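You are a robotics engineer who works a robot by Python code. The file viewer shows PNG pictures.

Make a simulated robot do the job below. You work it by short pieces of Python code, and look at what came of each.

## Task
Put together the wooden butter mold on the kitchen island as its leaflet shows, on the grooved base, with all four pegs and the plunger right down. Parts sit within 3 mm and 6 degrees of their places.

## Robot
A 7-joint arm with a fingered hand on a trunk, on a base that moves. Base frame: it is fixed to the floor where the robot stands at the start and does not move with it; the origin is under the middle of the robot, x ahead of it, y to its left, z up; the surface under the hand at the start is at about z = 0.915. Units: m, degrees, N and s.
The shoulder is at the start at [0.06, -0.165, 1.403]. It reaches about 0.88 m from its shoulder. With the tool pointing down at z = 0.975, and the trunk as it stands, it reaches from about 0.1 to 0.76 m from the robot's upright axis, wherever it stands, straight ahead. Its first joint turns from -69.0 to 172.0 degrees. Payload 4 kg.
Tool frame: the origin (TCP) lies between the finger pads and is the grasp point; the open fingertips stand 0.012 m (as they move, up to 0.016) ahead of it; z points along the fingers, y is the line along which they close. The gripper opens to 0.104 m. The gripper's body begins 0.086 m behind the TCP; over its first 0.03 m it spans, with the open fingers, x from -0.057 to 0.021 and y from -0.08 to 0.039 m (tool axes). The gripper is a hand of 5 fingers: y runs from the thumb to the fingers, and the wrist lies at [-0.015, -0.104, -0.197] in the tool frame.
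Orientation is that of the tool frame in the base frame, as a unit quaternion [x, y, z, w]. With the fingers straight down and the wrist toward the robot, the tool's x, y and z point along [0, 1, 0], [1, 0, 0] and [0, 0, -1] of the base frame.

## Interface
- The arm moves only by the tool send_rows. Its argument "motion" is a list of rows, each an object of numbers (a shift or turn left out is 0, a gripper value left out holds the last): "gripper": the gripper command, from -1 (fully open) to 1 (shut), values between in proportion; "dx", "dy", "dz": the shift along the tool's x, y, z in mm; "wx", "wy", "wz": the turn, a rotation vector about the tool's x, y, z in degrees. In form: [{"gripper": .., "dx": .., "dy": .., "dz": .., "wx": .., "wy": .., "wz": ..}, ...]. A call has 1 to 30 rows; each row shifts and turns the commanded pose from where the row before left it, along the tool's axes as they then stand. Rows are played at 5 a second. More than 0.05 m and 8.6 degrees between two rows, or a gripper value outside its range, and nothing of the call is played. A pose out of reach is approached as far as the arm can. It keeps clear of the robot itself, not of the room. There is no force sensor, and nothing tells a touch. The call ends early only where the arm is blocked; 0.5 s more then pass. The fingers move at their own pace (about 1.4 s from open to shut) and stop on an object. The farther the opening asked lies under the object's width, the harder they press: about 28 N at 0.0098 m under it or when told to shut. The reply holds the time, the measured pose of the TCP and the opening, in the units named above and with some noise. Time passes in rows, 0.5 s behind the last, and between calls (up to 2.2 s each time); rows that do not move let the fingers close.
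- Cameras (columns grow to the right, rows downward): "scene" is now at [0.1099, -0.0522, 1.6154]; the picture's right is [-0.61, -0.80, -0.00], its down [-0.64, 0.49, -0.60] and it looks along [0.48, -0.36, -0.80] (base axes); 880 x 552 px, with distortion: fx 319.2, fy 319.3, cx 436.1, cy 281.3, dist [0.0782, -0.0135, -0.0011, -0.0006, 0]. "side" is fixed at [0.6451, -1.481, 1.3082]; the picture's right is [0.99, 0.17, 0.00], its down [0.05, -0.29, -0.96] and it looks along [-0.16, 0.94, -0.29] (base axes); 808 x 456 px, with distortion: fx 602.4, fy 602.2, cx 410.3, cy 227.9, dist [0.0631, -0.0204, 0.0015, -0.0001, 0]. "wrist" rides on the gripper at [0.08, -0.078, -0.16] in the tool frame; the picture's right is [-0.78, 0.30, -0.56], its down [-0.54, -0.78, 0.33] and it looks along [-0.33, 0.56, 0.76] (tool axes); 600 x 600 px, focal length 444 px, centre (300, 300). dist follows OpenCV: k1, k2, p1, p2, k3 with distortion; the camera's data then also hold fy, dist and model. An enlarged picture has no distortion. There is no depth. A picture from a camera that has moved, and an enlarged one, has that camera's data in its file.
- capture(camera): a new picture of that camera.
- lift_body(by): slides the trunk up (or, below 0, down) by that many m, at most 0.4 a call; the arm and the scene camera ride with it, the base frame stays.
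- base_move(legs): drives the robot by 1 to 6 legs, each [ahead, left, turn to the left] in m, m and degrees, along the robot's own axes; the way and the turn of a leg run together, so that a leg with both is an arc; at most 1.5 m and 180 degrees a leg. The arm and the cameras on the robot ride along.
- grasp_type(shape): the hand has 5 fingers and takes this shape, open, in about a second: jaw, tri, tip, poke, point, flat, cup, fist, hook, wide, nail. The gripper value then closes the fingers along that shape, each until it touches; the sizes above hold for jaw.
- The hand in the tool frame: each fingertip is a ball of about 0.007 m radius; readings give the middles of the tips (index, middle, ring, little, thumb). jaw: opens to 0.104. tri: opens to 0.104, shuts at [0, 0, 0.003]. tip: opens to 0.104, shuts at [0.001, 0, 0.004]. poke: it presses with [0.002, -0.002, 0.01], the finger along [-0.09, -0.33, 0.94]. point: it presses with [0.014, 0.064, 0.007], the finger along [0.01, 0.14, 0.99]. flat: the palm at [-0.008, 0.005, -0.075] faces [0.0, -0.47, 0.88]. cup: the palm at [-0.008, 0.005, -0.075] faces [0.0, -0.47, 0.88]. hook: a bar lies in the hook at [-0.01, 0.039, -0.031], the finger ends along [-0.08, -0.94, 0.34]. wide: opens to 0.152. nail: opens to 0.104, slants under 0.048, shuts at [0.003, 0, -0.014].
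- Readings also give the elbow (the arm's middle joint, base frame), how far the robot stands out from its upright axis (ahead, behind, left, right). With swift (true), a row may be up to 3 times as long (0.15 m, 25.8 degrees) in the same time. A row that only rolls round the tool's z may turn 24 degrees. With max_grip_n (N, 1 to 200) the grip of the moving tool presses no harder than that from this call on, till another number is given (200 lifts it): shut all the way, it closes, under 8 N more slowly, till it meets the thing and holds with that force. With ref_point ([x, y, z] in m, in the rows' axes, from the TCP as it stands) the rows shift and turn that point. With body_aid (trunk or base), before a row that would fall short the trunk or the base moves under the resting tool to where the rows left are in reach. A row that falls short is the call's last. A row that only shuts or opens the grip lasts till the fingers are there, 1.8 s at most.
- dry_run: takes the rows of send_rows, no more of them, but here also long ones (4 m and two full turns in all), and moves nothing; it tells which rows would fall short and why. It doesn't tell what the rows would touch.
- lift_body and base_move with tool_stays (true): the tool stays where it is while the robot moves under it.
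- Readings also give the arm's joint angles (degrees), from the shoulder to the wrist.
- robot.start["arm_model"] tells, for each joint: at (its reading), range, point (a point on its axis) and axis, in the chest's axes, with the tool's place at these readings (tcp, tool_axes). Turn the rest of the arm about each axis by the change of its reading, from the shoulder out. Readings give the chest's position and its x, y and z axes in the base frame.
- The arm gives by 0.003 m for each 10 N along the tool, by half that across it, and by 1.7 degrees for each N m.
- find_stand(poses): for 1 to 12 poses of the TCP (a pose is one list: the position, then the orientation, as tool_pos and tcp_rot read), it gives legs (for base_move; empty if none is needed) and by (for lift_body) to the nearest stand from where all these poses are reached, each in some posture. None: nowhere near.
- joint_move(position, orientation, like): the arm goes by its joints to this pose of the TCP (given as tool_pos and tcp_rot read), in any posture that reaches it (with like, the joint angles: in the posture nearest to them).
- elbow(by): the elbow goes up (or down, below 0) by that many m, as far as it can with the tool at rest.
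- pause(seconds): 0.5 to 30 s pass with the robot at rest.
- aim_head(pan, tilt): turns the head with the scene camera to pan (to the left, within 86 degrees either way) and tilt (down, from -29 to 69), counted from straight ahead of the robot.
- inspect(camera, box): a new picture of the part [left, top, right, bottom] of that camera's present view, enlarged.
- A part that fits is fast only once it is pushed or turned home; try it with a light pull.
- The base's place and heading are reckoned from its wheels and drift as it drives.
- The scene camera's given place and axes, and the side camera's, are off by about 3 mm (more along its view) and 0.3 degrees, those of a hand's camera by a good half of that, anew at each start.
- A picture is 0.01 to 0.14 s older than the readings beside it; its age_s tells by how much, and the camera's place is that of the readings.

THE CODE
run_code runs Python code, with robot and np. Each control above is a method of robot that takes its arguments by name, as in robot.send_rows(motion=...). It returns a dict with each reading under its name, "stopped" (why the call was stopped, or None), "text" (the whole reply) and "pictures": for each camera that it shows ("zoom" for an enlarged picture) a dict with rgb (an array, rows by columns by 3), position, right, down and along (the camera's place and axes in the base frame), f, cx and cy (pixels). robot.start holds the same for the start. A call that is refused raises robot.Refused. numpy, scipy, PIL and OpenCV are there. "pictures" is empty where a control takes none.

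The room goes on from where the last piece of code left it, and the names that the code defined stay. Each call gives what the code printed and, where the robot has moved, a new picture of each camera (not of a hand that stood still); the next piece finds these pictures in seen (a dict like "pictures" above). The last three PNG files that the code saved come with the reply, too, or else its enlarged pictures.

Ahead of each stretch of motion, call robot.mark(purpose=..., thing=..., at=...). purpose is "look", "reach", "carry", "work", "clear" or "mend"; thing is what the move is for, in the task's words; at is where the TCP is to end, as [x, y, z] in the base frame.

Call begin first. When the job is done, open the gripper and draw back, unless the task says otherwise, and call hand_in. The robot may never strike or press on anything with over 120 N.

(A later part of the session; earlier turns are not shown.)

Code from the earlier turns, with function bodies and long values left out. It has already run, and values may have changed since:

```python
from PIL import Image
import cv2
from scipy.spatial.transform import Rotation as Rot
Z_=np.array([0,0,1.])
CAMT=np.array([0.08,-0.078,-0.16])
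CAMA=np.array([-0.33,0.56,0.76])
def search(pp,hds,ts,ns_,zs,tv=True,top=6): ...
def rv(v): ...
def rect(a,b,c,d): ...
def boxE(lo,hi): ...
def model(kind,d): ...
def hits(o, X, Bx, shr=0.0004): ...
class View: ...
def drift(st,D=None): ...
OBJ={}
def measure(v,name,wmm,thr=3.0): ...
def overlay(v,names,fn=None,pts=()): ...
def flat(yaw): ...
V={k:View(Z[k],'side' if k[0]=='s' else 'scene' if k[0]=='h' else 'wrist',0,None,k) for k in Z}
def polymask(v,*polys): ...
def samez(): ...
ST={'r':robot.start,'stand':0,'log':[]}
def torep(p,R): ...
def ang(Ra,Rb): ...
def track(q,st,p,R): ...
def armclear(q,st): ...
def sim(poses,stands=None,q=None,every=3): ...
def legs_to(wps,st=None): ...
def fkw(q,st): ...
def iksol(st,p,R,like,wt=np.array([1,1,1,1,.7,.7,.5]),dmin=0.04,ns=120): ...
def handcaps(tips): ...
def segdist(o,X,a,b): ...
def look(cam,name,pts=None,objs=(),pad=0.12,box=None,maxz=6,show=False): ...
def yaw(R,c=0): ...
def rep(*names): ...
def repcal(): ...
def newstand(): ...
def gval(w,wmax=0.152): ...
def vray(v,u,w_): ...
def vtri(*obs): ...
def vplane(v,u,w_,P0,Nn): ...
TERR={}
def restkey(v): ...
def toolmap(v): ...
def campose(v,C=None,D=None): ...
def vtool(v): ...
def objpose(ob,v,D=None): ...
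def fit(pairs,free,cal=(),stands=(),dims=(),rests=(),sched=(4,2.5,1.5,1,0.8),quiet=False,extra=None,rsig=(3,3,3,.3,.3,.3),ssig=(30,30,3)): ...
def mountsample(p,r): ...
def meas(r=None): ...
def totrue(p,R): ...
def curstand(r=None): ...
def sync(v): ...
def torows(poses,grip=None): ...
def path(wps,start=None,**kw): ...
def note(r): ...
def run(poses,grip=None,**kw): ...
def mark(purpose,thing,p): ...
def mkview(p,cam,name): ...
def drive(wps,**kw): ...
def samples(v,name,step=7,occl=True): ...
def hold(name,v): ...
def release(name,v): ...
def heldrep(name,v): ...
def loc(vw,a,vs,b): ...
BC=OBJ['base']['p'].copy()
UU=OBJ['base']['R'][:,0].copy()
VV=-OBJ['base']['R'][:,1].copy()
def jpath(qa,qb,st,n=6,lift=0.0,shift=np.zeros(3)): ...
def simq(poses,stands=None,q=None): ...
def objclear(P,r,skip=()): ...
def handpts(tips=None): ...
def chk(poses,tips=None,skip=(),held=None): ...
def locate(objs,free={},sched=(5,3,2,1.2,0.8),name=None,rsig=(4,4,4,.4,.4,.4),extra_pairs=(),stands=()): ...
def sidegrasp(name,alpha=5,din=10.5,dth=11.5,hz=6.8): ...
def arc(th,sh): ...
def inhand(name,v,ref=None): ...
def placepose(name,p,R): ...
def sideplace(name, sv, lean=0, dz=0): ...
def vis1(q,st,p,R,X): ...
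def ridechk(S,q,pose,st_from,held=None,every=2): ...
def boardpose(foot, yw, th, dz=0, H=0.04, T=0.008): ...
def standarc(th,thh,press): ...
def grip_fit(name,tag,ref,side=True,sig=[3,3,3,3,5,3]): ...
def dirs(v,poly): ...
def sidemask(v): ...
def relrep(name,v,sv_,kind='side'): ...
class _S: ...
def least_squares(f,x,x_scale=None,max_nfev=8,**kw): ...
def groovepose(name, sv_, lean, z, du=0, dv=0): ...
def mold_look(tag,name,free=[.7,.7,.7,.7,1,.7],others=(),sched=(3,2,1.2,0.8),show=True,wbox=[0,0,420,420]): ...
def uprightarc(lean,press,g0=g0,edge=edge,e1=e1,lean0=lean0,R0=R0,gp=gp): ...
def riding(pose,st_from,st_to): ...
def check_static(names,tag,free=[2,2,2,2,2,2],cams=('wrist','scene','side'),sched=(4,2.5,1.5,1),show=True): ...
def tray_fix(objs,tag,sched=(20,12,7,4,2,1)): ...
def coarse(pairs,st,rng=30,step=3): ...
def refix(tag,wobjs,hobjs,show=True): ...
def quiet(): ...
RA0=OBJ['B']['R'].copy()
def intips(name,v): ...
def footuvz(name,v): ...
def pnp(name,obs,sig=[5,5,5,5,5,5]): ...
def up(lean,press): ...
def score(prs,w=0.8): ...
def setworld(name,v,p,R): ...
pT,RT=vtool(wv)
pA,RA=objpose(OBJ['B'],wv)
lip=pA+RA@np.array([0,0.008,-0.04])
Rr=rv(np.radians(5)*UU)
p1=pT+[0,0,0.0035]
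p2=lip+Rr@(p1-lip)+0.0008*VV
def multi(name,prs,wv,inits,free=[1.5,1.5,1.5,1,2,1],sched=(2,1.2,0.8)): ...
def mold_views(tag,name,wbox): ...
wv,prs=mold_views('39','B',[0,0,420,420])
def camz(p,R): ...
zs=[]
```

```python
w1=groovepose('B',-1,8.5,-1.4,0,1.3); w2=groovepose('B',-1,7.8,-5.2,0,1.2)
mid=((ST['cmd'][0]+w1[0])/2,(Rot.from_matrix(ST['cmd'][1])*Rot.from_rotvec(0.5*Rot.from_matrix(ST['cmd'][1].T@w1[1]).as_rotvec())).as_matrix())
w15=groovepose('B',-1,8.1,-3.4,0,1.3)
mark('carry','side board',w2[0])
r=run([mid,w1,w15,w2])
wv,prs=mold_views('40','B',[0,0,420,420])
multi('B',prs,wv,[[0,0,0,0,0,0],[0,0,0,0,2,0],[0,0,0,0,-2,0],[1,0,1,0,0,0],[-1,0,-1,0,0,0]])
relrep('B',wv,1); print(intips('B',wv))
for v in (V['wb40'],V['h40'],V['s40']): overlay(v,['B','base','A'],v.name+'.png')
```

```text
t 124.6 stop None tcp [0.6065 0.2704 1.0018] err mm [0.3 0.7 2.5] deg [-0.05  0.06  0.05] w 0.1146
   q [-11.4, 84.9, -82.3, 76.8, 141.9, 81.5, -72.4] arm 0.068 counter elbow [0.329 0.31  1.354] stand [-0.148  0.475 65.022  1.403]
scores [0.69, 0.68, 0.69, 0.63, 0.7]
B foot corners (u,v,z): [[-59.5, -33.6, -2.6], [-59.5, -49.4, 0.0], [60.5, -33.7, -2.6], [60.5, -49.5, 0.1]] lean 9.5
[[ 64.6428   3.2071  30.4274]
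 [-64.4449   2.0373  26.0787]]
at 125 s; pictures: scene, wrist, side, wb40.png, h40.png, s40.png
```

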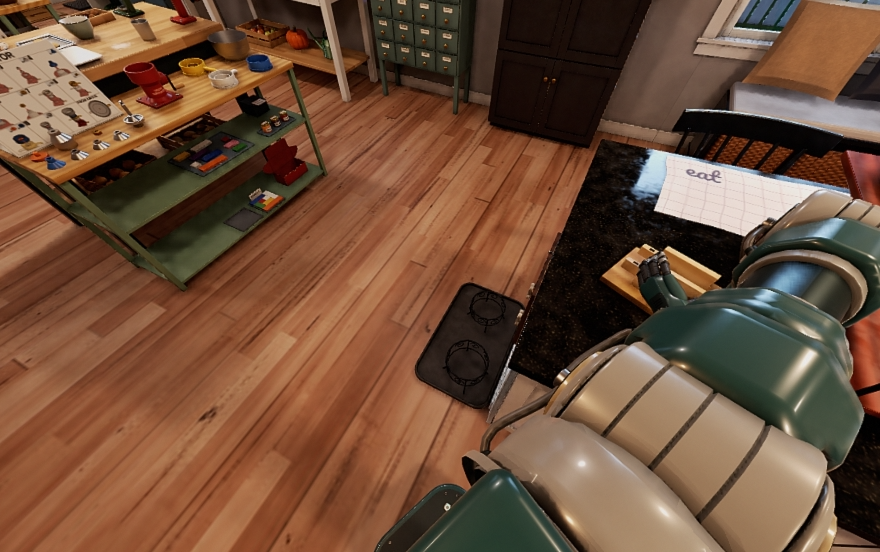

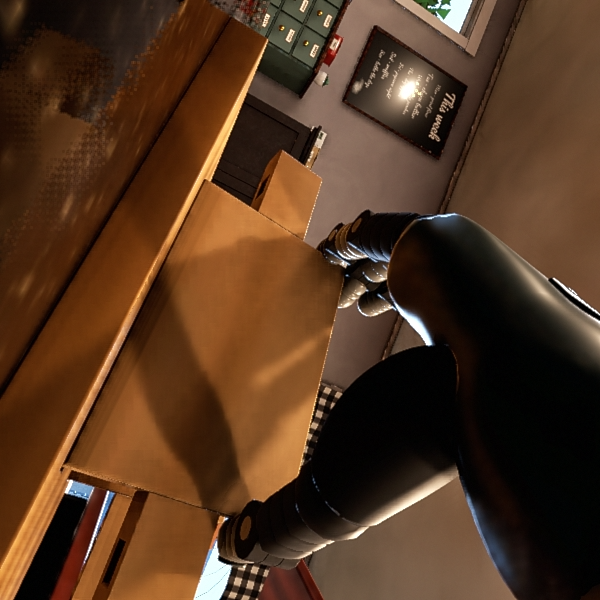

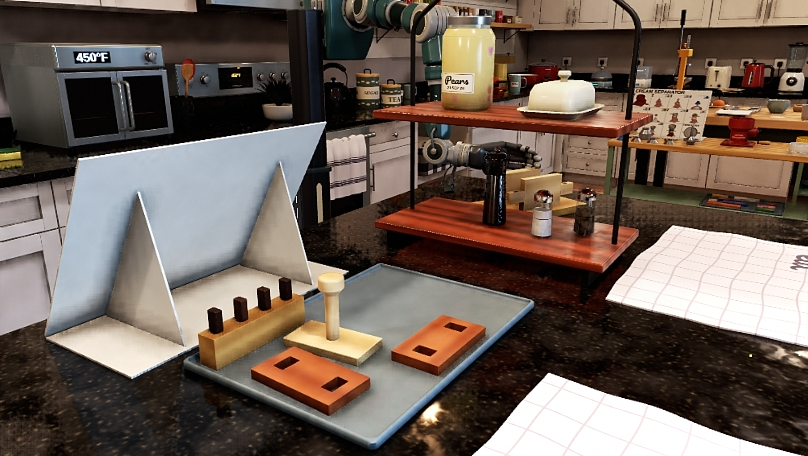

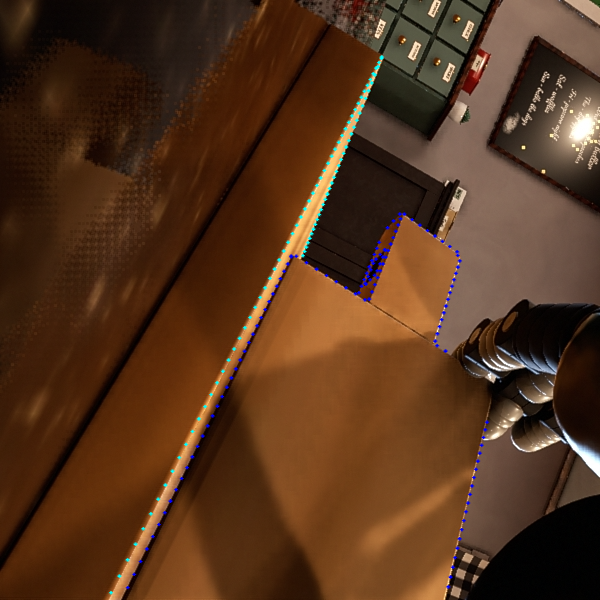

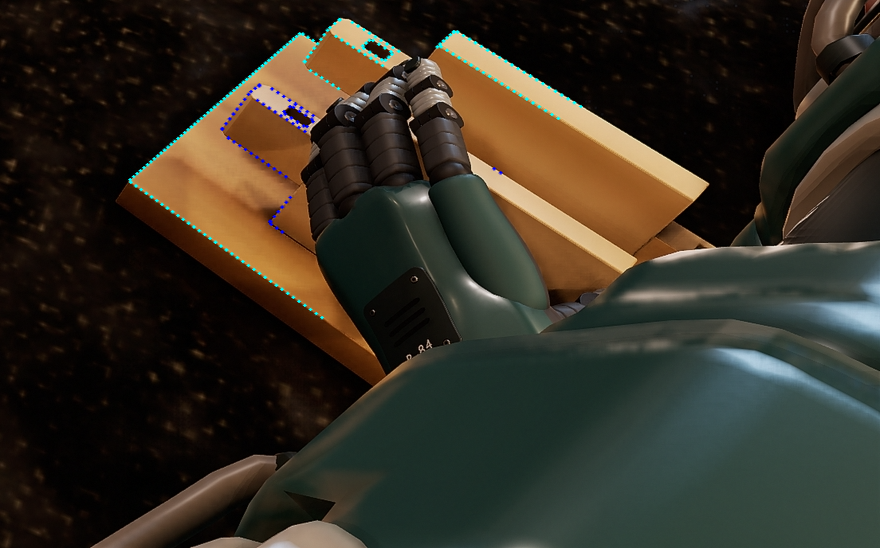

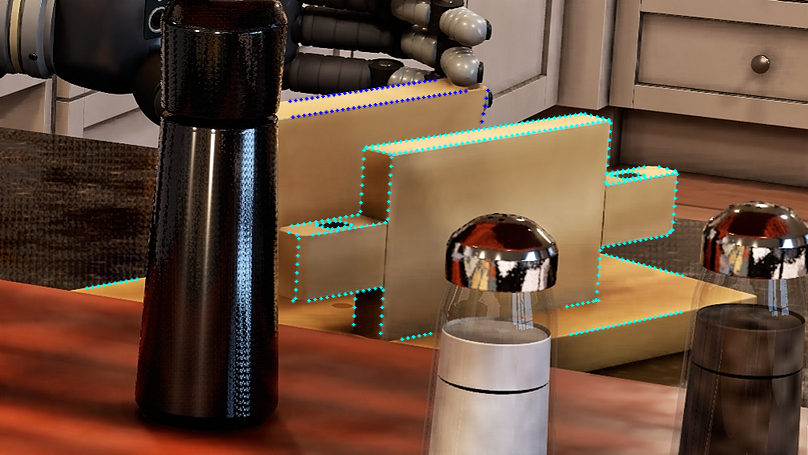

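```python
def uvz(u,v,z): return BC+(u*UU+v*VV)/1e3+[0,0,z/1e3]
a=look('wrist','wz1',pts=[uvz(-61,-50,-5),uvz(-61,-30,5),uvz(-50,-50,5)],pad=0.5)
b=look('scene','hz1',pts=[uvz(61,-50,-5),uvz(61,-30,5),uvz(50,-50,5)])
c=look('wrist','wz2',pts=[uvz(61,-50,-5),uvz(61,-30,5),uvz(50,-50,5)],pad=0.5)
def gam(im,g=0.6): return (255*(im/255.)**g).astype(np.uint8)
for v in (a,b,c):
    im=gam(v.rgb).copy()
    for X in [uvz(s*60.85,w,0) for s in (-1,1) for w in (-48.85,-31.15)]:
        u=v.pr(X,*campose(v)); cv2.circle(im,(int(u[0]),int(u[1])),2,(0,255,255),-1)
    Image.fromarray(im).save(v.name+'.png')
```

```text
at 125 s; pictures: wz1.png, hz1.png, wz2.png
```

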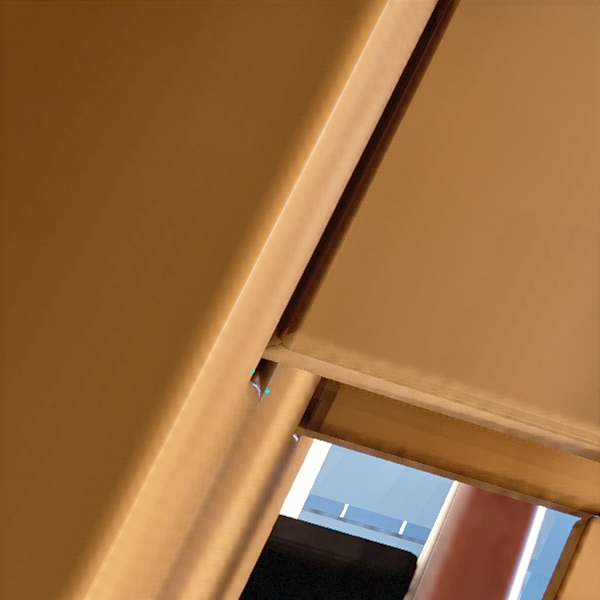

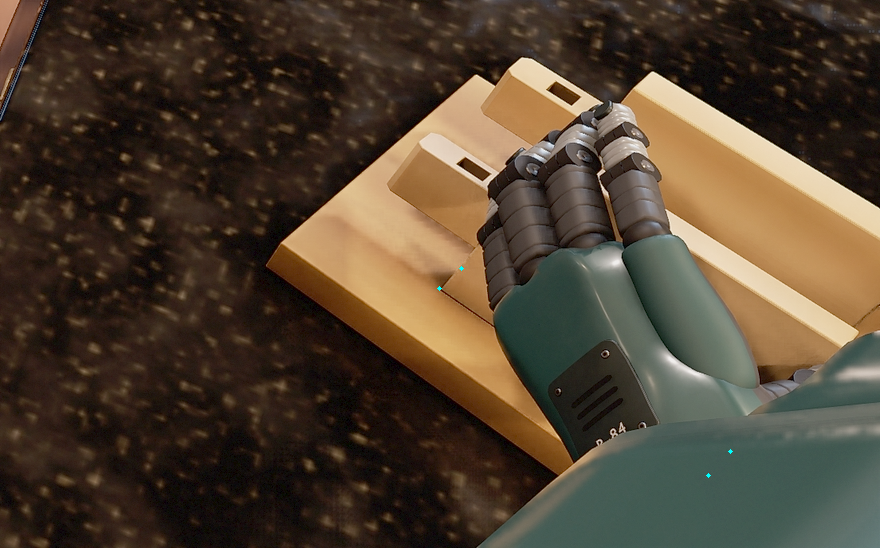

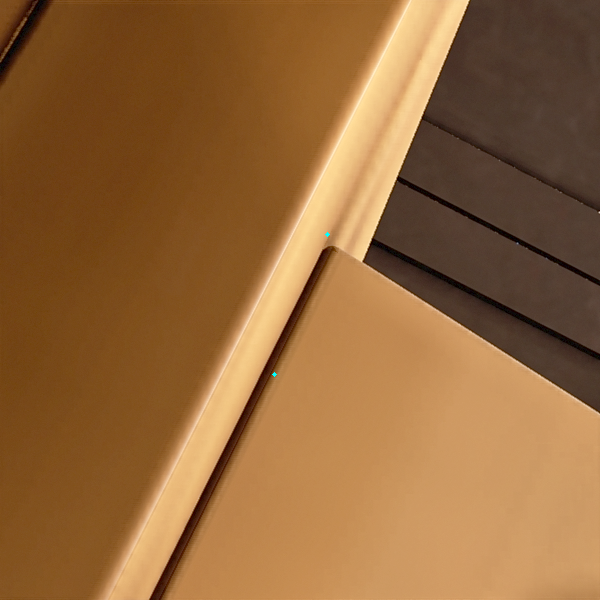

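```python
Bm=np.stack([UU,VV,Z_],1)
print('true-cmd (uvz)',((vtool(wv)[0]-ST['cmd'][0])@Bm*1e3).round(2))
p,R=ST['cmd']
a=(p+[0,0,0.0036],R); b=(p+[0,0,0.0037]+0.0008*VV,R); c=(p+[0,0,0.0036]+0.0022*VV,R)
mark('mend','side board',c[0])
r=run([a,b,c])
wv,prs=mold_views('41','B',[0,0,420,420])
multi('B',prs,wv,[[0,0,0,0,0,0],[0,0,0,0,2,0],[0,0,0,0,-2,0],[1,0,1,0,0,0],[-1,0,-1,0,0,0]])
relrep('B',wv,1); print(intips('B',wv)); print('true-cmd (uvz)',((vtool(wv)[0]-ST['cmd'][0])@Bm*1e3).round(2))
def corners(tag):
    a=look('wrist','wz1'+tag,pts=[uvz(-61,-50,-5),uvz(-61,-30,5),uvz(-50,-50,5)],pad=0.5)
    b=look('scene','hz1'+tag,pts=[uvz(61,-50,-5),uvz(61,-30,5),uvz(50,-50,5)])
    c=look('wrist','wz2'+tag,pts=[uvz(61,-50,-5),uvz(61,-30,5),uvz(50,-50,5)],pad=0.5)
    for v in (a,b,c):
        im=gam(v.rgb).copy()
        for X in [uvz(s*60.85,w,0) for s in (-1,1) for w in (-48.85,-31.15)]:
            u=v.pr(X,*campose(v)); cv2.circle(im,(int(u[0]),int(u[1])),2,(0,255,255),-1)
        Image.fromarray(im).save(v.name+'.png')
corners('b')
```

```text
true-cmd (uvz) [0.95 1.89 2.  ]
t 125.5 stop None tcp [0.608  0.2689 1.002 ] err mm [-0.2  0.1 -0.9] deg [-0.3   0.14  0.26] w 0.1146
   q [-11.5, 85.2, -82.4, 76.9, 141.8, 81.3, -72.5] arm 0.069 counter elbow [0.33  0.31  1.355] stand [-0.148  0.475 65.022  1.403]
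scores [0.72, 0.71, 0.74, 0.71, 0.7]
B foot corners (u,v,z): [[-59.4, -32.5, -2.9], [-59.4, -48.2, -0.2], [60.6, -32.7, -2.5], [60.6, -48.5, 0.2]] lean 9.9
[[ 64.6267   3.0413  31.074 ]
 [-64.5554   2.1461  25.1325]]
true-cmd (uvz) [ 0.87  1.58 -0.63]
at 126 s; pictures: scene, wrist, side, wz1b.png, hz1b.png, wz2b.png
```

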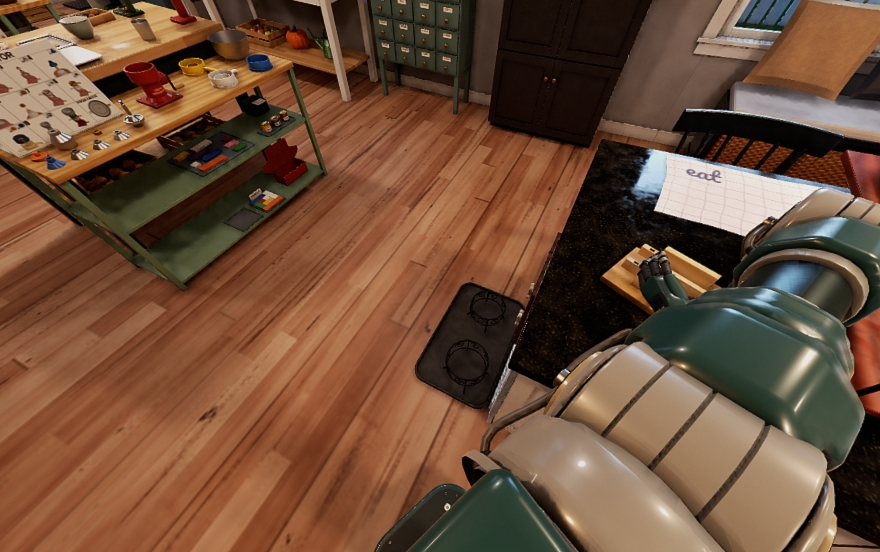

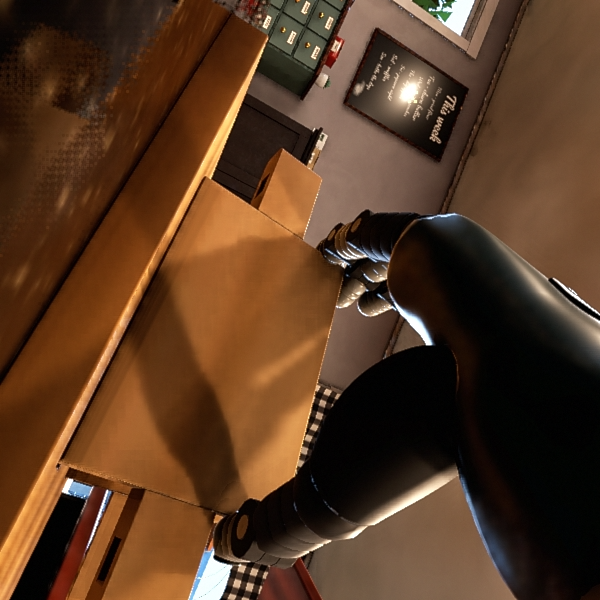

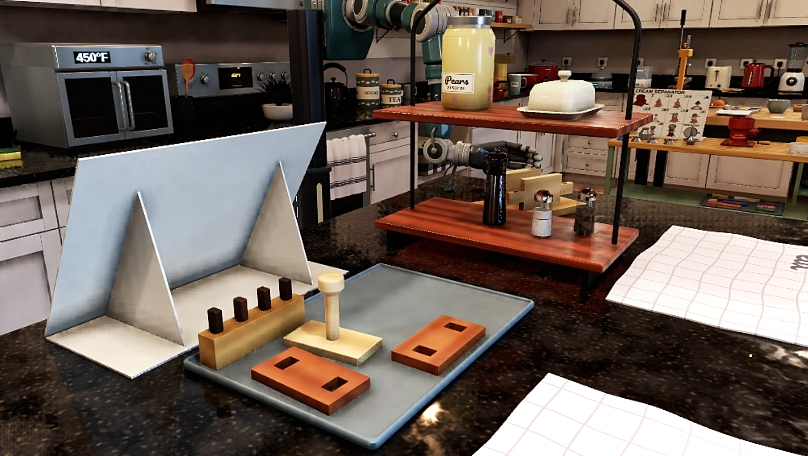

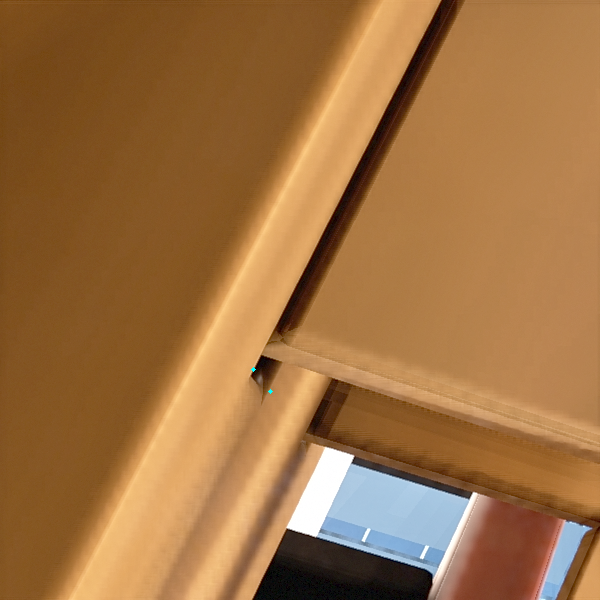

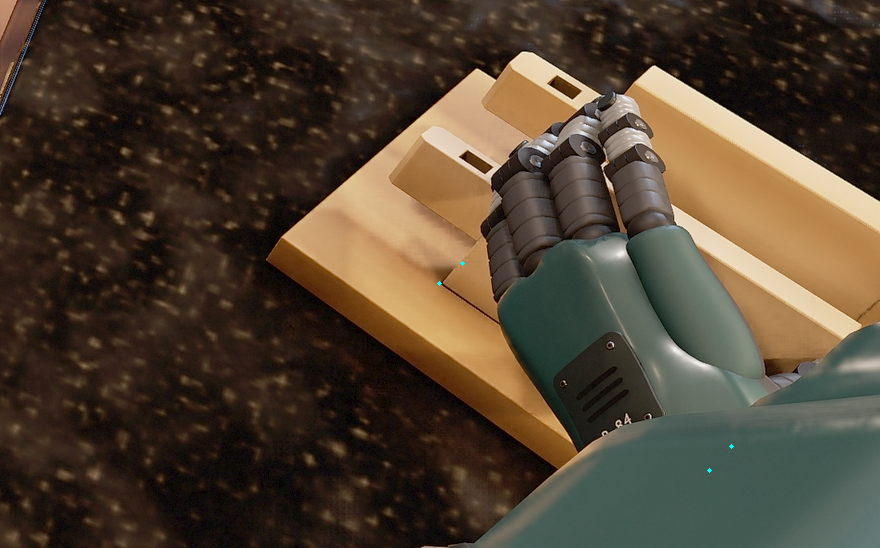

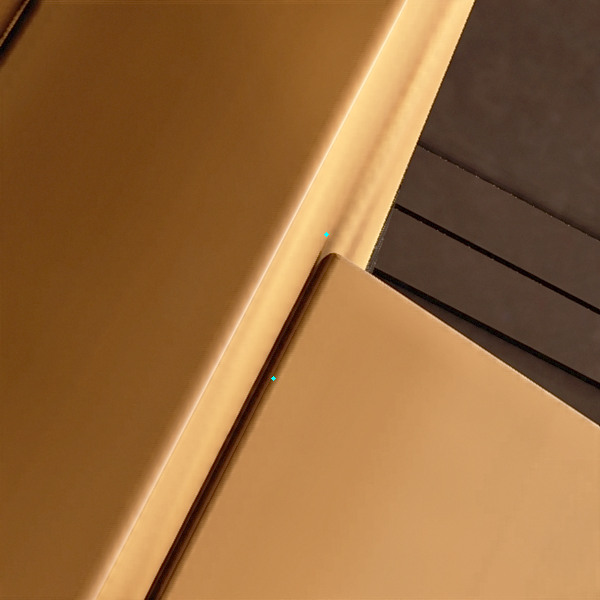

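```python
p,R=ST['cmd']
a=(p+0.0013*VV+[0,0,0.0003],R); b=(p+0.0015*VV+[0,0,0.0001],R); c=(p+0.0015*VV-[0,0,0.0014],R); d=(p+0.0013*VV-[0,0,0.0030],R)
mark('carry','side board',d[0])
r=run([a,b,c,d])
wv,prs=mold_views('42','B',[0,0,420,420])
multi('B',prs,wv,[[0,0,0,0,0,0],[0,0,0,0,2,0],[0,0,0,0,-2,0],[1,0,1,0,0,0],[-1,0,-1,0,0,0]])
relrep('B',wv,1); print(intips('B',wv)); print('true-cmd (uvz)',((vtool(wv)[0]-ST['cmd'][0])@Bm*1e3).round(2))
corners('c')
```

```text
t 126.7 stop None tcp [0.6091 0.2685 1.0012] err mm [-0.3  0.2  1.3] deg [-0.18 -0.05  0.21] w 0.1144
   q [-11.4, 84.8, -82.2, 76.1, 141.7, 80.9, -72.3] arm 0.067 counter elbow [0.329 0.31  1.353] stand [-0.148  0.475 65.022  1.403]
scores [0.72, 0.72, 0.72, 0.72, 0.72]
B foot corners (u,v,z): [[-59.6, -33.5, -3.3], [-59.6, -49.2, 0.1], [60.4, -33.6, -3.2], [60.4, -49.3, 0.1]] lean 12.1
[[ 65.1018   3.4796  30.82  ]
 [-64.0557   2.2694  25.65  ]]
true-cmd (uvz) [1.36 1.68 1.4 ]
at 127 s; pictures: scene, wrist, side, wz1c.png, hz1c.png, wz2c.png
```

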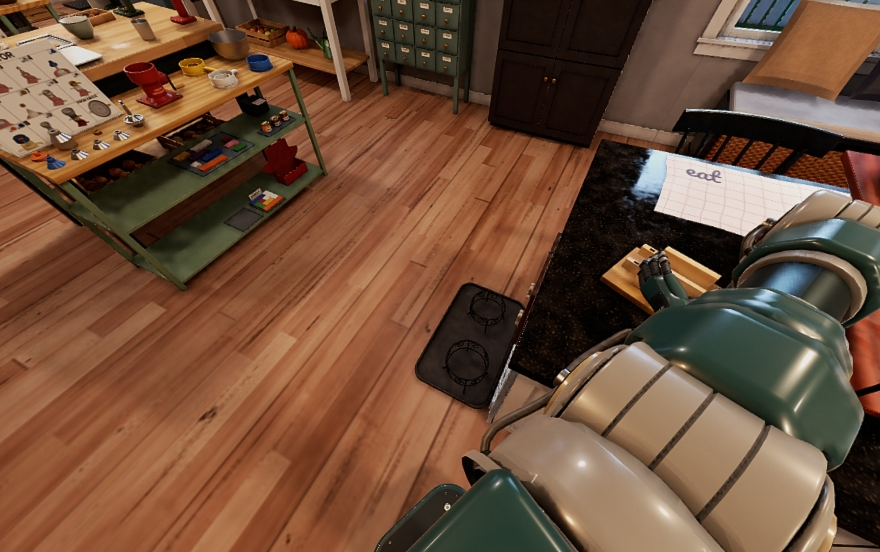

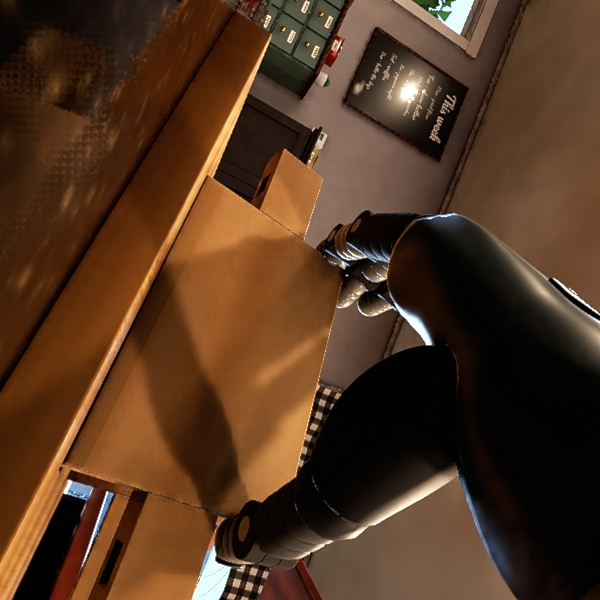

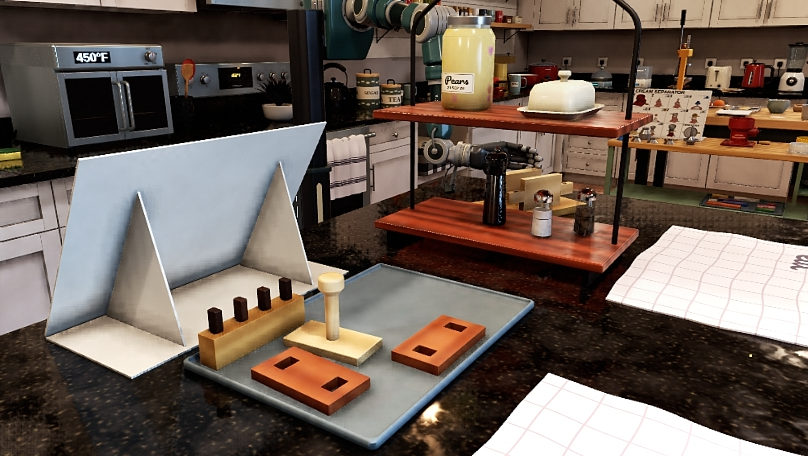

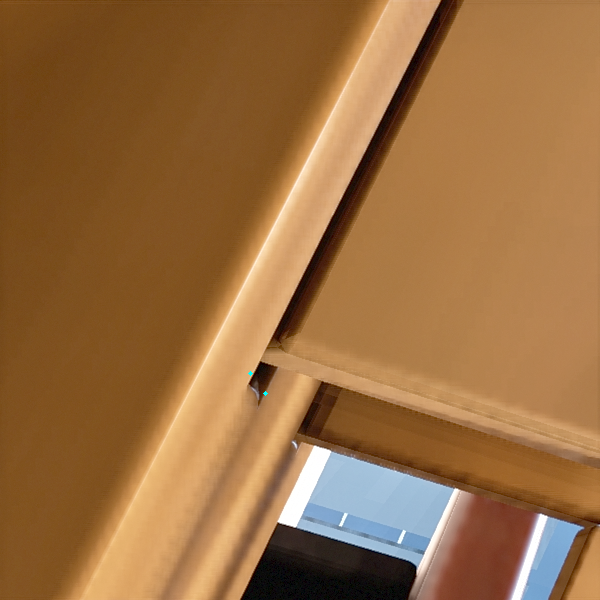

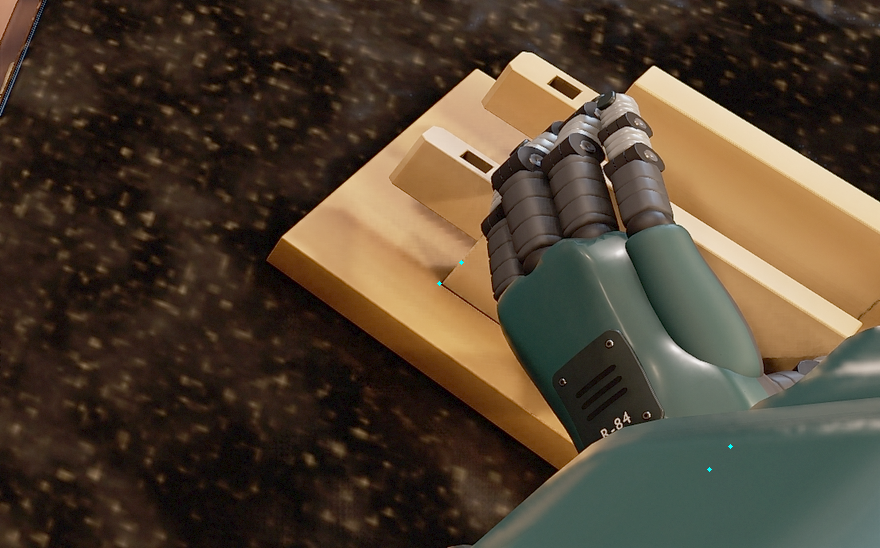

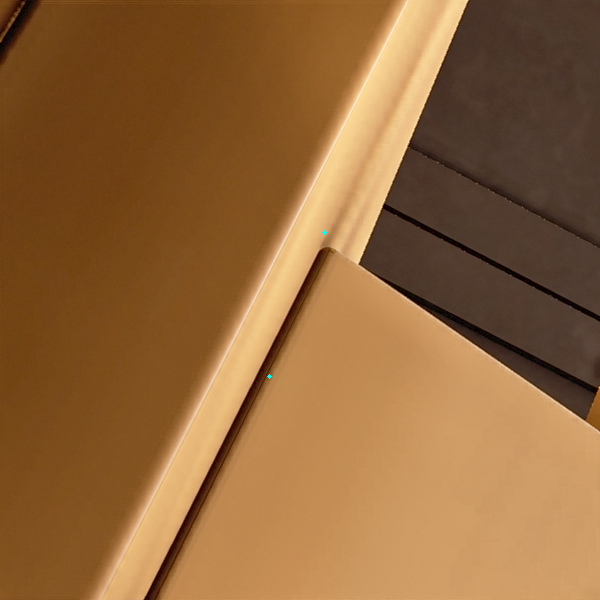

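```python
from scipy.ndimage import map_coordinates
def rectify(v,u0,u1,v0,v1,z=0,ppm=12):
    us=np.arange(u0,u1,1/ppm); vs=np.arange(v1,v0,-1/ppm); U_,V_=np.meshgrid(us[::-1],vs)
    X=BC+(U_[...,None]*UU+V_[...,None]*VV)/1e3+[0,0,z/1e3]; uv=v.pr(X.reshape(-1,3),*campose(v)).reshape(*U_.shape,2)
    return np.stack([map_coordinates(v.rgb[...,c].astype(float),[uv[...,1],uv[...,0]],order=3,mode='nearest') for c in range(3)],-1).clip(0,255).astype(np.uint8)
h=look('scene','hz6',pts=[uvz(61,-50,0),uvz(60,-49,0)],maxz=12); print(h.f,h.rgb.shape)
ims=[rectify(V[k],35,70,-58,-25,ppm=9) for k in ('h39','h40','h41','h42','hz6')]
Image.fromarray(gam(np.concatenate(ims,1))).save('cmp.png')
Image.fromarray(gam(h.rgb)).save('hz6.png')
for k in ('h39','hz1','hz1b','hz1c','hz6'):
    im=rectify(V[k],45,56,-53,-44,ppm=5).astype(float).mean(2).mean(1)[::-1]; print(k,' '.join('%d'%a for a in im))
print(np.arange(-44,-53,-0.2)[::-1].round(1))
```

```text
3876.8 (548, 880, 3)
h39 77 76 75 74 73 72 70 69 67 66 65 63 61 61 64 68 70 64 50 32 19 18 27 45 61 69 69 64 60 58 59 60 61 61 62 62 62 62 62 62 63 63 63 64 64
hz1 75 74 74 73 71 70 68 67 65 64 62 61 59 58 61 67 70 62 44 23 12 12 25 44 58 63 61 57 55 55 56 57 58 58 59 60 60 61 61 61 62 62 62 63 64
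hz1b 79 78 77 76 75 74 73 72 71 69 68 67 66 63 64 68 74 75 64 43 22 9 6 8 19 35 52 64 66 63 60 58 58 60 61 61 62 62 62 62 63 63 63 64 64
hz1c 82 81 81 80 80 79 79 78 77 76 76 75 73 71 72 79 87 85 69 43 20 11 13 28 47 62 68 67 63 60 60 61 62 63 64 64 64 65 65 65 66 66 66 66 67
hz6 83 82 81 81 80 79 78 77 76 75 74 73 72 70 68 70 71 61 35 11 4 7 19 35 49 57 60 61 63 64 65 66 67 68 68 69 70 70 71 71 71 72 72 72 72
[-52.8 -52.6 -52.4 -52.2 -52.  -51.8 -51.6 -51.4 -51.2 -51.  -50.8 -50.6 -50.4 -50.2 -50.  -49.8 -49.6 -49.4 -49.2 -49.  -48.8 -48.6 -48.4 -48.2 -48.  -47.8
 -47.6 -47.4 -47.2 -47.  -46.8 -46.6 -46.4 -46.2 -46.  -45.8 -45.6 -45.4 -45.2 -45.  -44.8 -44.6 -44.4 -44.2 -44. ]
at 127 s; pictures: cmp.png, hz6.png
```

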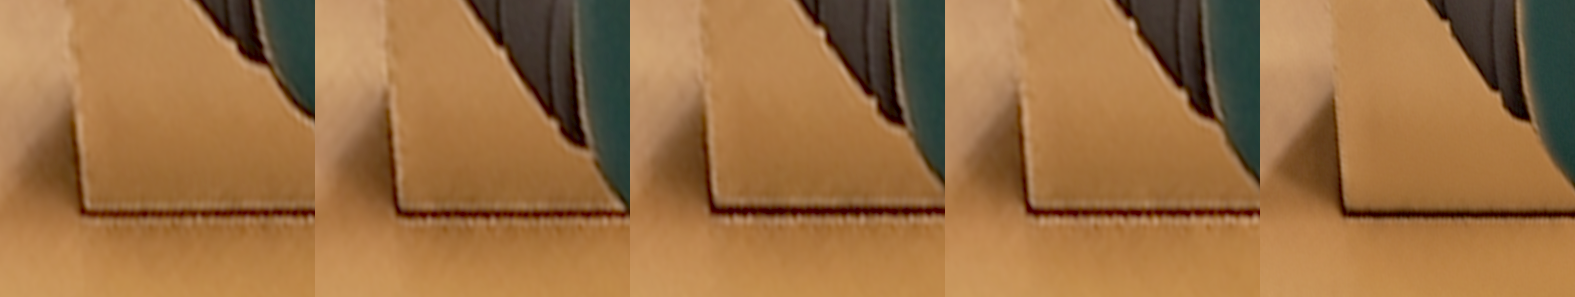

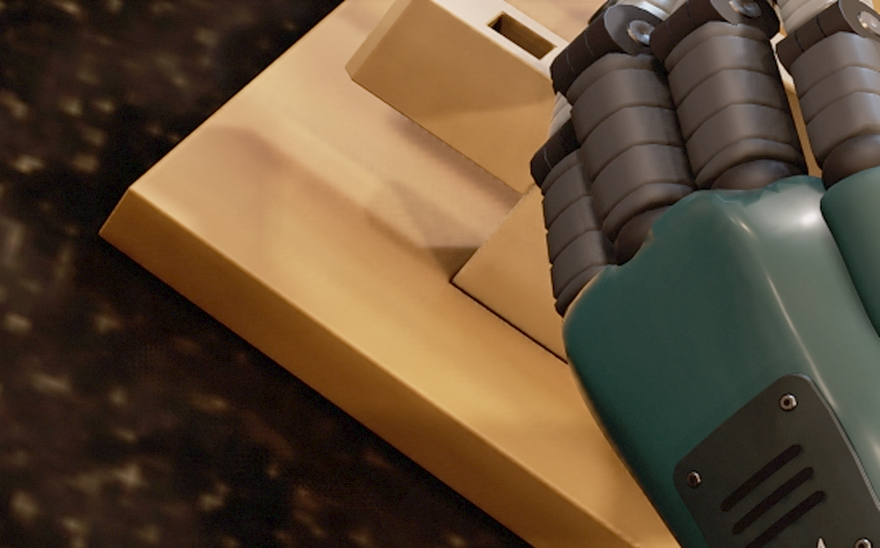

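```python
p,R=ST['cmd']
a=(p+[0,0,0.0028],R); b=(p+[0,0,0.0043]-0.0003*UU,R)
mark('mend','side board',b[0])
r=run([a,b])
wv,prs=mold_views('43','B',[0,0,420,420])
multi('B',prs,wv,[[0,0,0,0,0,0],[0,0,0,0,2,0],[0,0,0,0,-2,0],[1,0,1,0,0,0],[-1,0,-1,0,0,0]])
relrep('B',wv,1); print(intips('B',wv)); print('true-cmd (uvz)',((vtool(wv)[0]-ST['cmd'][0])@Bm*1e3).round(2))
corners('d')
def gapprof(k):
    im=rectify(V[k],45,56,-53,-44,ppm=5).astype(float).mean(2).mean(1)[::-1]; print(k,' '.join('%d'%a for a in im[10:35]))
gapprof('hz1c');gapprof('hz1d')
```

```text
t 127.5 stop None tcp [0.6087 0.269  1.0021] err mm [-0.7  0.9 -2.2] deg [-0.2   0.13  0.23] w 0.1144
   q [-11.6, 85.3, -82.3, 76.8, 141.8, 81.1, -72.2] arm 0.070 counter elbow [0.33  0.31  1.356] stand [-0.148  0.475 65.022  1.403]
scores [0.55, 0.56, 0.56, 0.6, 0.49]
B foot corners (u,v,z): [[-59.6, -36.7, -3.7], [-59.6, -52.3, -0.3], [60.4, -36.5, -2.0], [60.3, -52.1, 1.5]] lean 12.6
[[ 65.0695   5.261   30.6651]
 [-64.8885   4.3341  24.8422]]
true-cmd (uvz) [ 0.49 -2.72 -1.54]
hz1c 76 75 73 71 72 79 87 85 69 43 20 11 13 28 47 62 68 67 63 60 60 61 62 63 64
hz1d 75 74 72 71 73 81 87 84 66 40 18 6 3 4 4 4 4 3 3 4 8 18 35 53 66
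at 127 s; pictures: scene, wrist, side, wz1d.png, hz1d.png, wz2d.png
```

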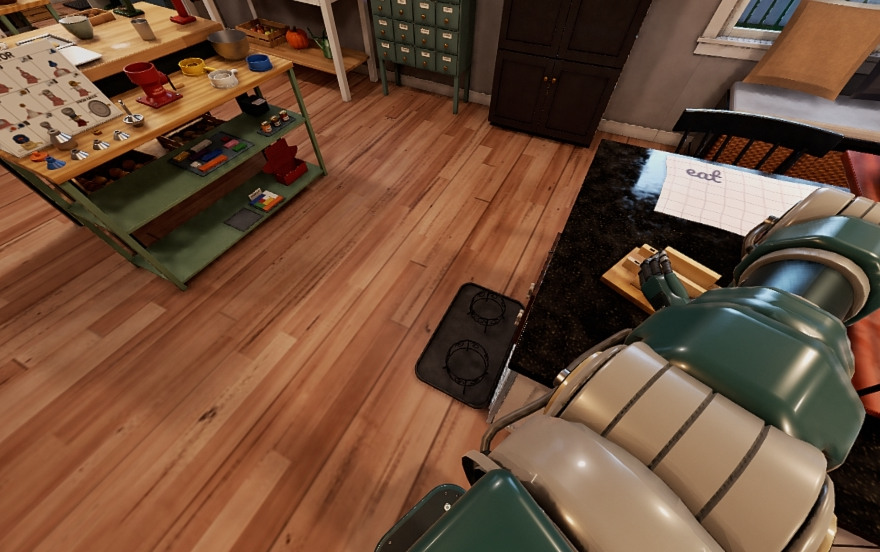

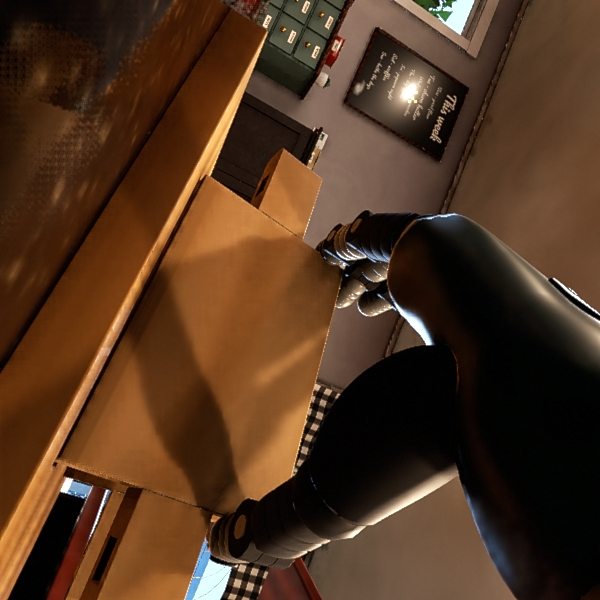

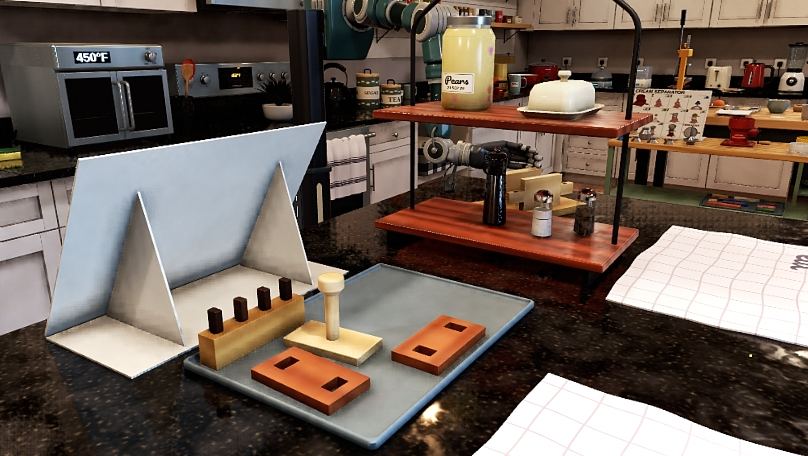

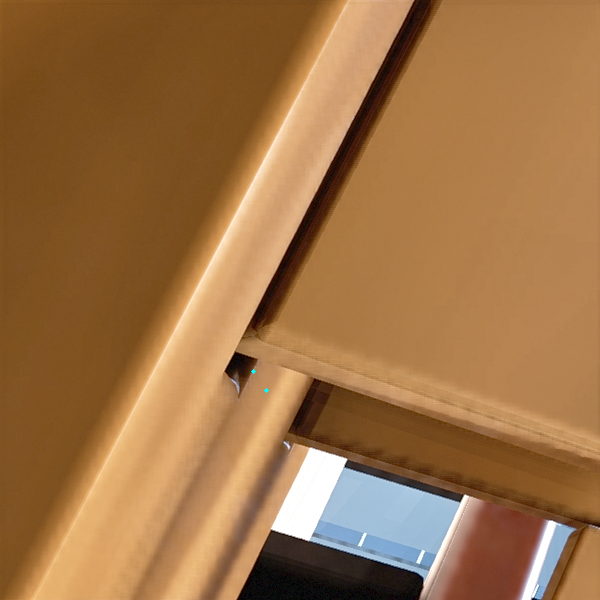

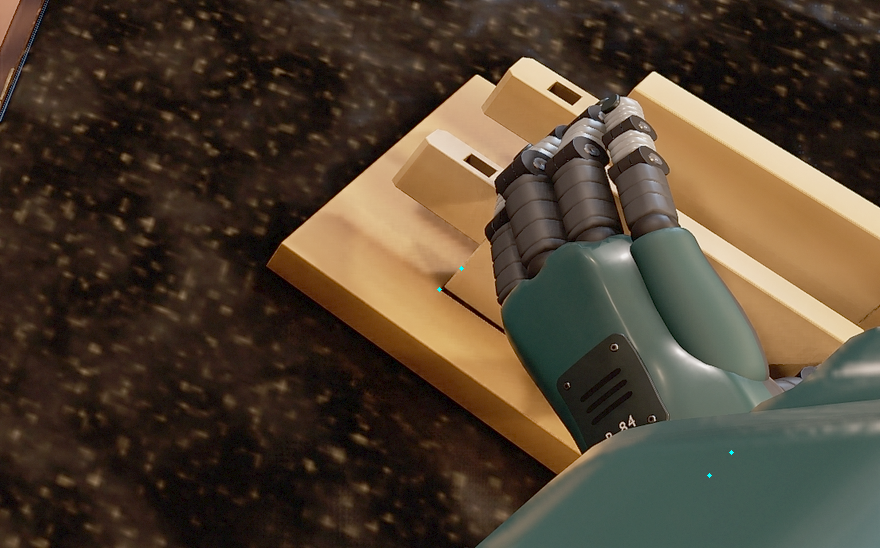

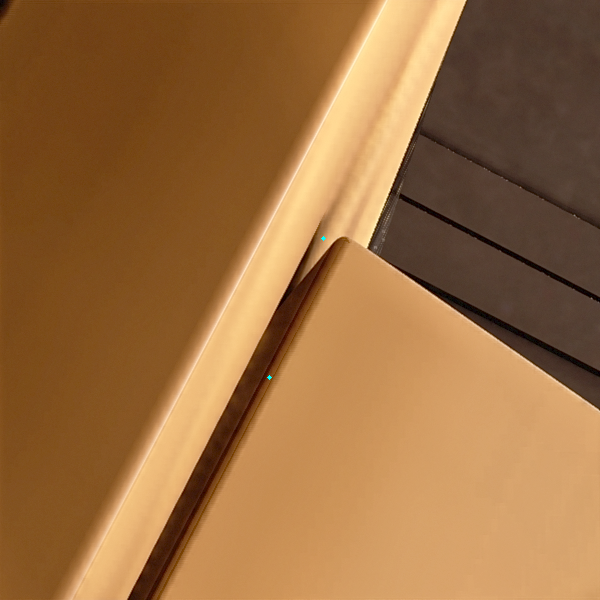

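```python
k43=restkey(wv); print(TERR[k43].round(2)); 
for k in ('w39','w40','w41','w42'): print(k,TERR[restkey(V[k])].round(2))
def refit(name,prs,wv,einits,oinits,free=[1.5,1.5,1.5,1,2,1],sched=(2,1.2,0.8,0.6),rsig=(5,5,5,.4,.4,.4)):
    o=OBJ[name];res=[];k=restkey(wv)
    for e in einits:
        for p0,R0 in oinits:
            o['p'],o['R']=p0.copy(),R0.copy();TERR[k]=np.array(e,float)
            fit(prs,{name:free},rests=[wv],sched=sched,quiet=True,rsig=rsig); res.append((score(prs),o['p'].copy(),o['R'].copy(),TERR[k].copy()))
    b=max(res,key=lambda a:a[0]); o['p'],o['R'],TERR[k]=b[1:]; print('scores',[round(float(a[0]),2) for a in res])
o=OBJ['B']; oi=[(o['p'].copy(),o['R'].copy()),(o['p']+[0,0,0.002],o['R'].copy())]
es=[TERR[restkey(V[k])].copy() for k in ('w41','w42')]; es+=[es[0]+[0,0,1,0,0,0],es[0]+[0,0,2,0,0,0],es[0]+[0,0,-1,0,0,0]]
refit('B',prs,wv,es,oi); relrep('B',wv,1); print(intips('B',wv),TERR[k43].round(2)); print('true-cmd (uvz)',((vtool(wv)[0]-ST['cmd'][0])@Bm*1e3).round(2))
for k in ('wz1d','wz2d','w43'): overlay(V[k],['B','base','A'],k+'.png')
```

```text
[-0.45 -0.85  2.87  0.07 -0.36 -0.29]
w39 [ 1.22 -1.46  2.26  0.14  0.36 -0.33]
w40 [ 3.04 -2.02  1.82  0.27  0.29  0.07]
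w41 [ 3.2  -1.33  2.52  0.26  0.33  0.02]
w42 [ 3.56 -1.04  2.34  0.09  0.37  0.03]
scores [0.74, 0.74, 0.74, 0.74, 0.74, 0.74, 0.74, 0.74, 0.58, 0.58]
B foot corners (u,v,z): [[-59.7, -35.6, -2.7], [-59.6, -51.1, 1.0], [60.3, -35.1, -1.3], [60.4, -50.6, 2.3]] lean 13.3
[[ 65.0618   5.2788  30.6308]
 [-64.8969   4.4103  24.8128]] [ 1.57 -1.5   3.64  0.16  0.36 -0.43]
true-cmd (uvz) [ 0.69 -0.6  -0.78]
at 127 s; pictures: wz1d.png, wz2d.png, w43.png
```

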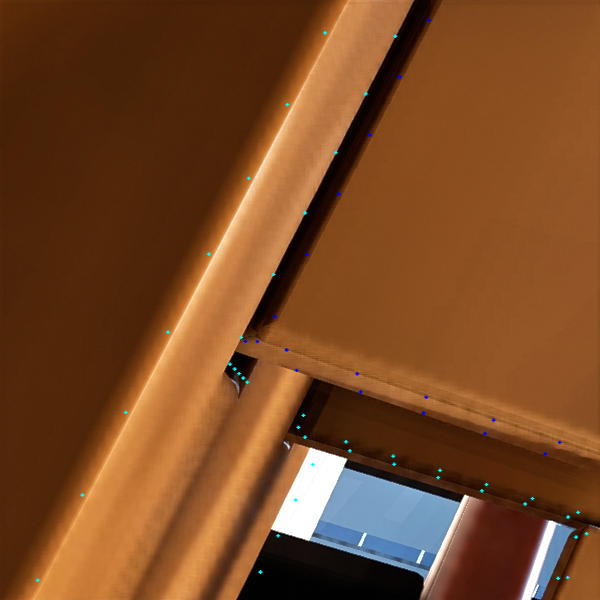

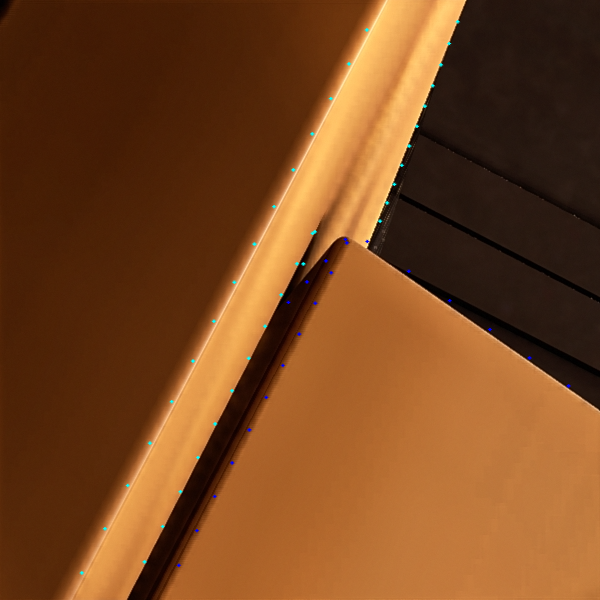

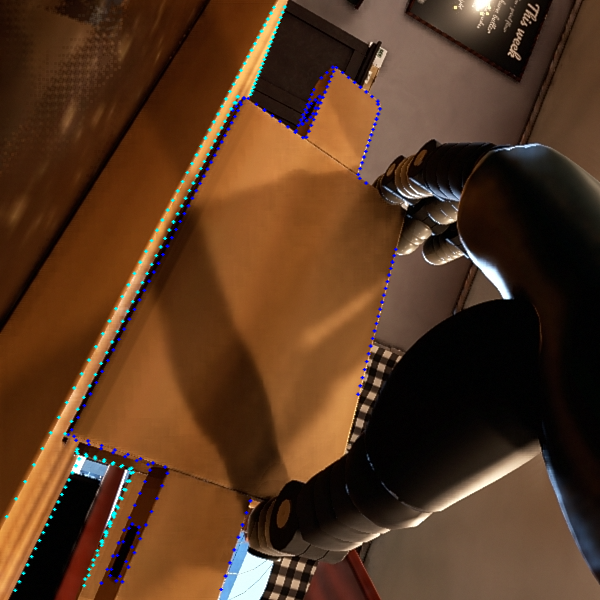

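```python
p,R=ST['cmd']
piv=uvz(60,-49,2)
Rr=rv(np.radians(0.72)*VV); 
print('right end moves',((Rr@(uvz(-60,-49,0)-piv)+piv-uvz(-60,-49,0))@Bm*1e3).round(2),'tcp moves',((Rr@(p-piv)+piv-p)@Bm*1e3).round(2))
if (Rr@(uvz(-60,-49,0)-piv))[2]<-0.002: Rr=Rr.T
print('right end moves',((Rr@(uvz(-60,-49,0)-piv)+piv-uvz(-60,-49,0))@Bm*1e3).round(2),'tcp moves',((Rr@(p-piv)+piv-p)@Bm*1e3).round(2))
p1=Rr@(p-piv)+piv-0.0003*UU;R1_=Rr@R
seq=[(p1,R1_),(p1+0.0008*VV-[0,0,0.0001],R1_),(p1+0.0020*VV-[0,0,0.0003],R1_),(p1+0.0028*VV-[0,0,0.0004],R1_)]
mark('carry','side board',seq[-1][0])
r=run(seq)
wv,prs=mold_views('44','B',[0,0,420,420])
o=OBJ['B']; oi=[(o['p'].copy(),o['R'].copy())]
es=[TERR[restkey(V[k])].copy() for k in ('w41','w43')]; es+=[es[0]+[0,0,1,0,0,0],es[1]+[0,0,1,0,0,0],es[0]+[0,0,-1,0,0,0]]
refit('B',prs,wv,es,oi); relrep('B',wv,1); print(intips('B',wv),TERR[restkey(wv)].round(2)); print('true-cmd (uvz)',((vtool(wv)[0]-ST['cmd'][0])@Bm*1e3).round(2))
corners('e')
def gapprof(k):
    im=rectify(V[k],45,56,-53,-42,ppm=5).astype(float).mean(2).mean(1)[::-1]; print(k,' '.join('%d'%a for a in im[10:]))
gapprof('hz1d');gapprof('hz1e')
```

```text
right end moves [ 0.03 -0.   -1.51] tcp moves [-0.85  0.   -0.84]
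right end moves [-0.02 -0.    1.51] tcp moves [0.86 0.   0.82]
t 128.5 stop None tcp [0.6124 0.268  1.0043] err mm [ 0.3  0.5 -0.4] deg [ 0.35 -0.06  0.25] w 0.1147
   q [-11.6, 85.6, -82.2, 76.6, 141.7, 80.6, -72.1] arm 0.072 counter elbow [0.33  0.311 1.357] stand [-0.148  0.475 65.022  1.403]
scores [0.72, 0.72, 0.72, 0.54, 0.72]
B foot corners (u,v,z): [[-58.9, -33.4, -2.1], [-58.9, -48.9, 1.6], [61.1, -33.4, -0.6], [61.1, -48.9, 3.1]] lean 13.5
[[ 64.6792   4.5933  29.8966]
 [-64.5215   4.7277  25.1014]] [ 0.22 -0.6   2.46  0.13  0.4  -0.36]
true-cmd (uvz) [ 1.05 -1.16 -0.17]
hz1d 75 74 72 71 73 81 87 84 66 40 18 6 3 4 4 4 4 3 3 4 8 18 35 53 66 70 68 65 63 63 65 66 66 66 67 67 68 68 68 68 69 69 69 69 70
hz1e 80 79 79 77 75 76 82 91 92 79 53 27 11 7 7 9 9 8 8 7 7 7 6 5 5 5 5 5 4 4 4 8 18 35 54 69 74 73 69 66 66 67 68 69 69
at 128 s; pictures: scene, wrist, side, wz1e.png, hz1e.png, wz2e.png
```

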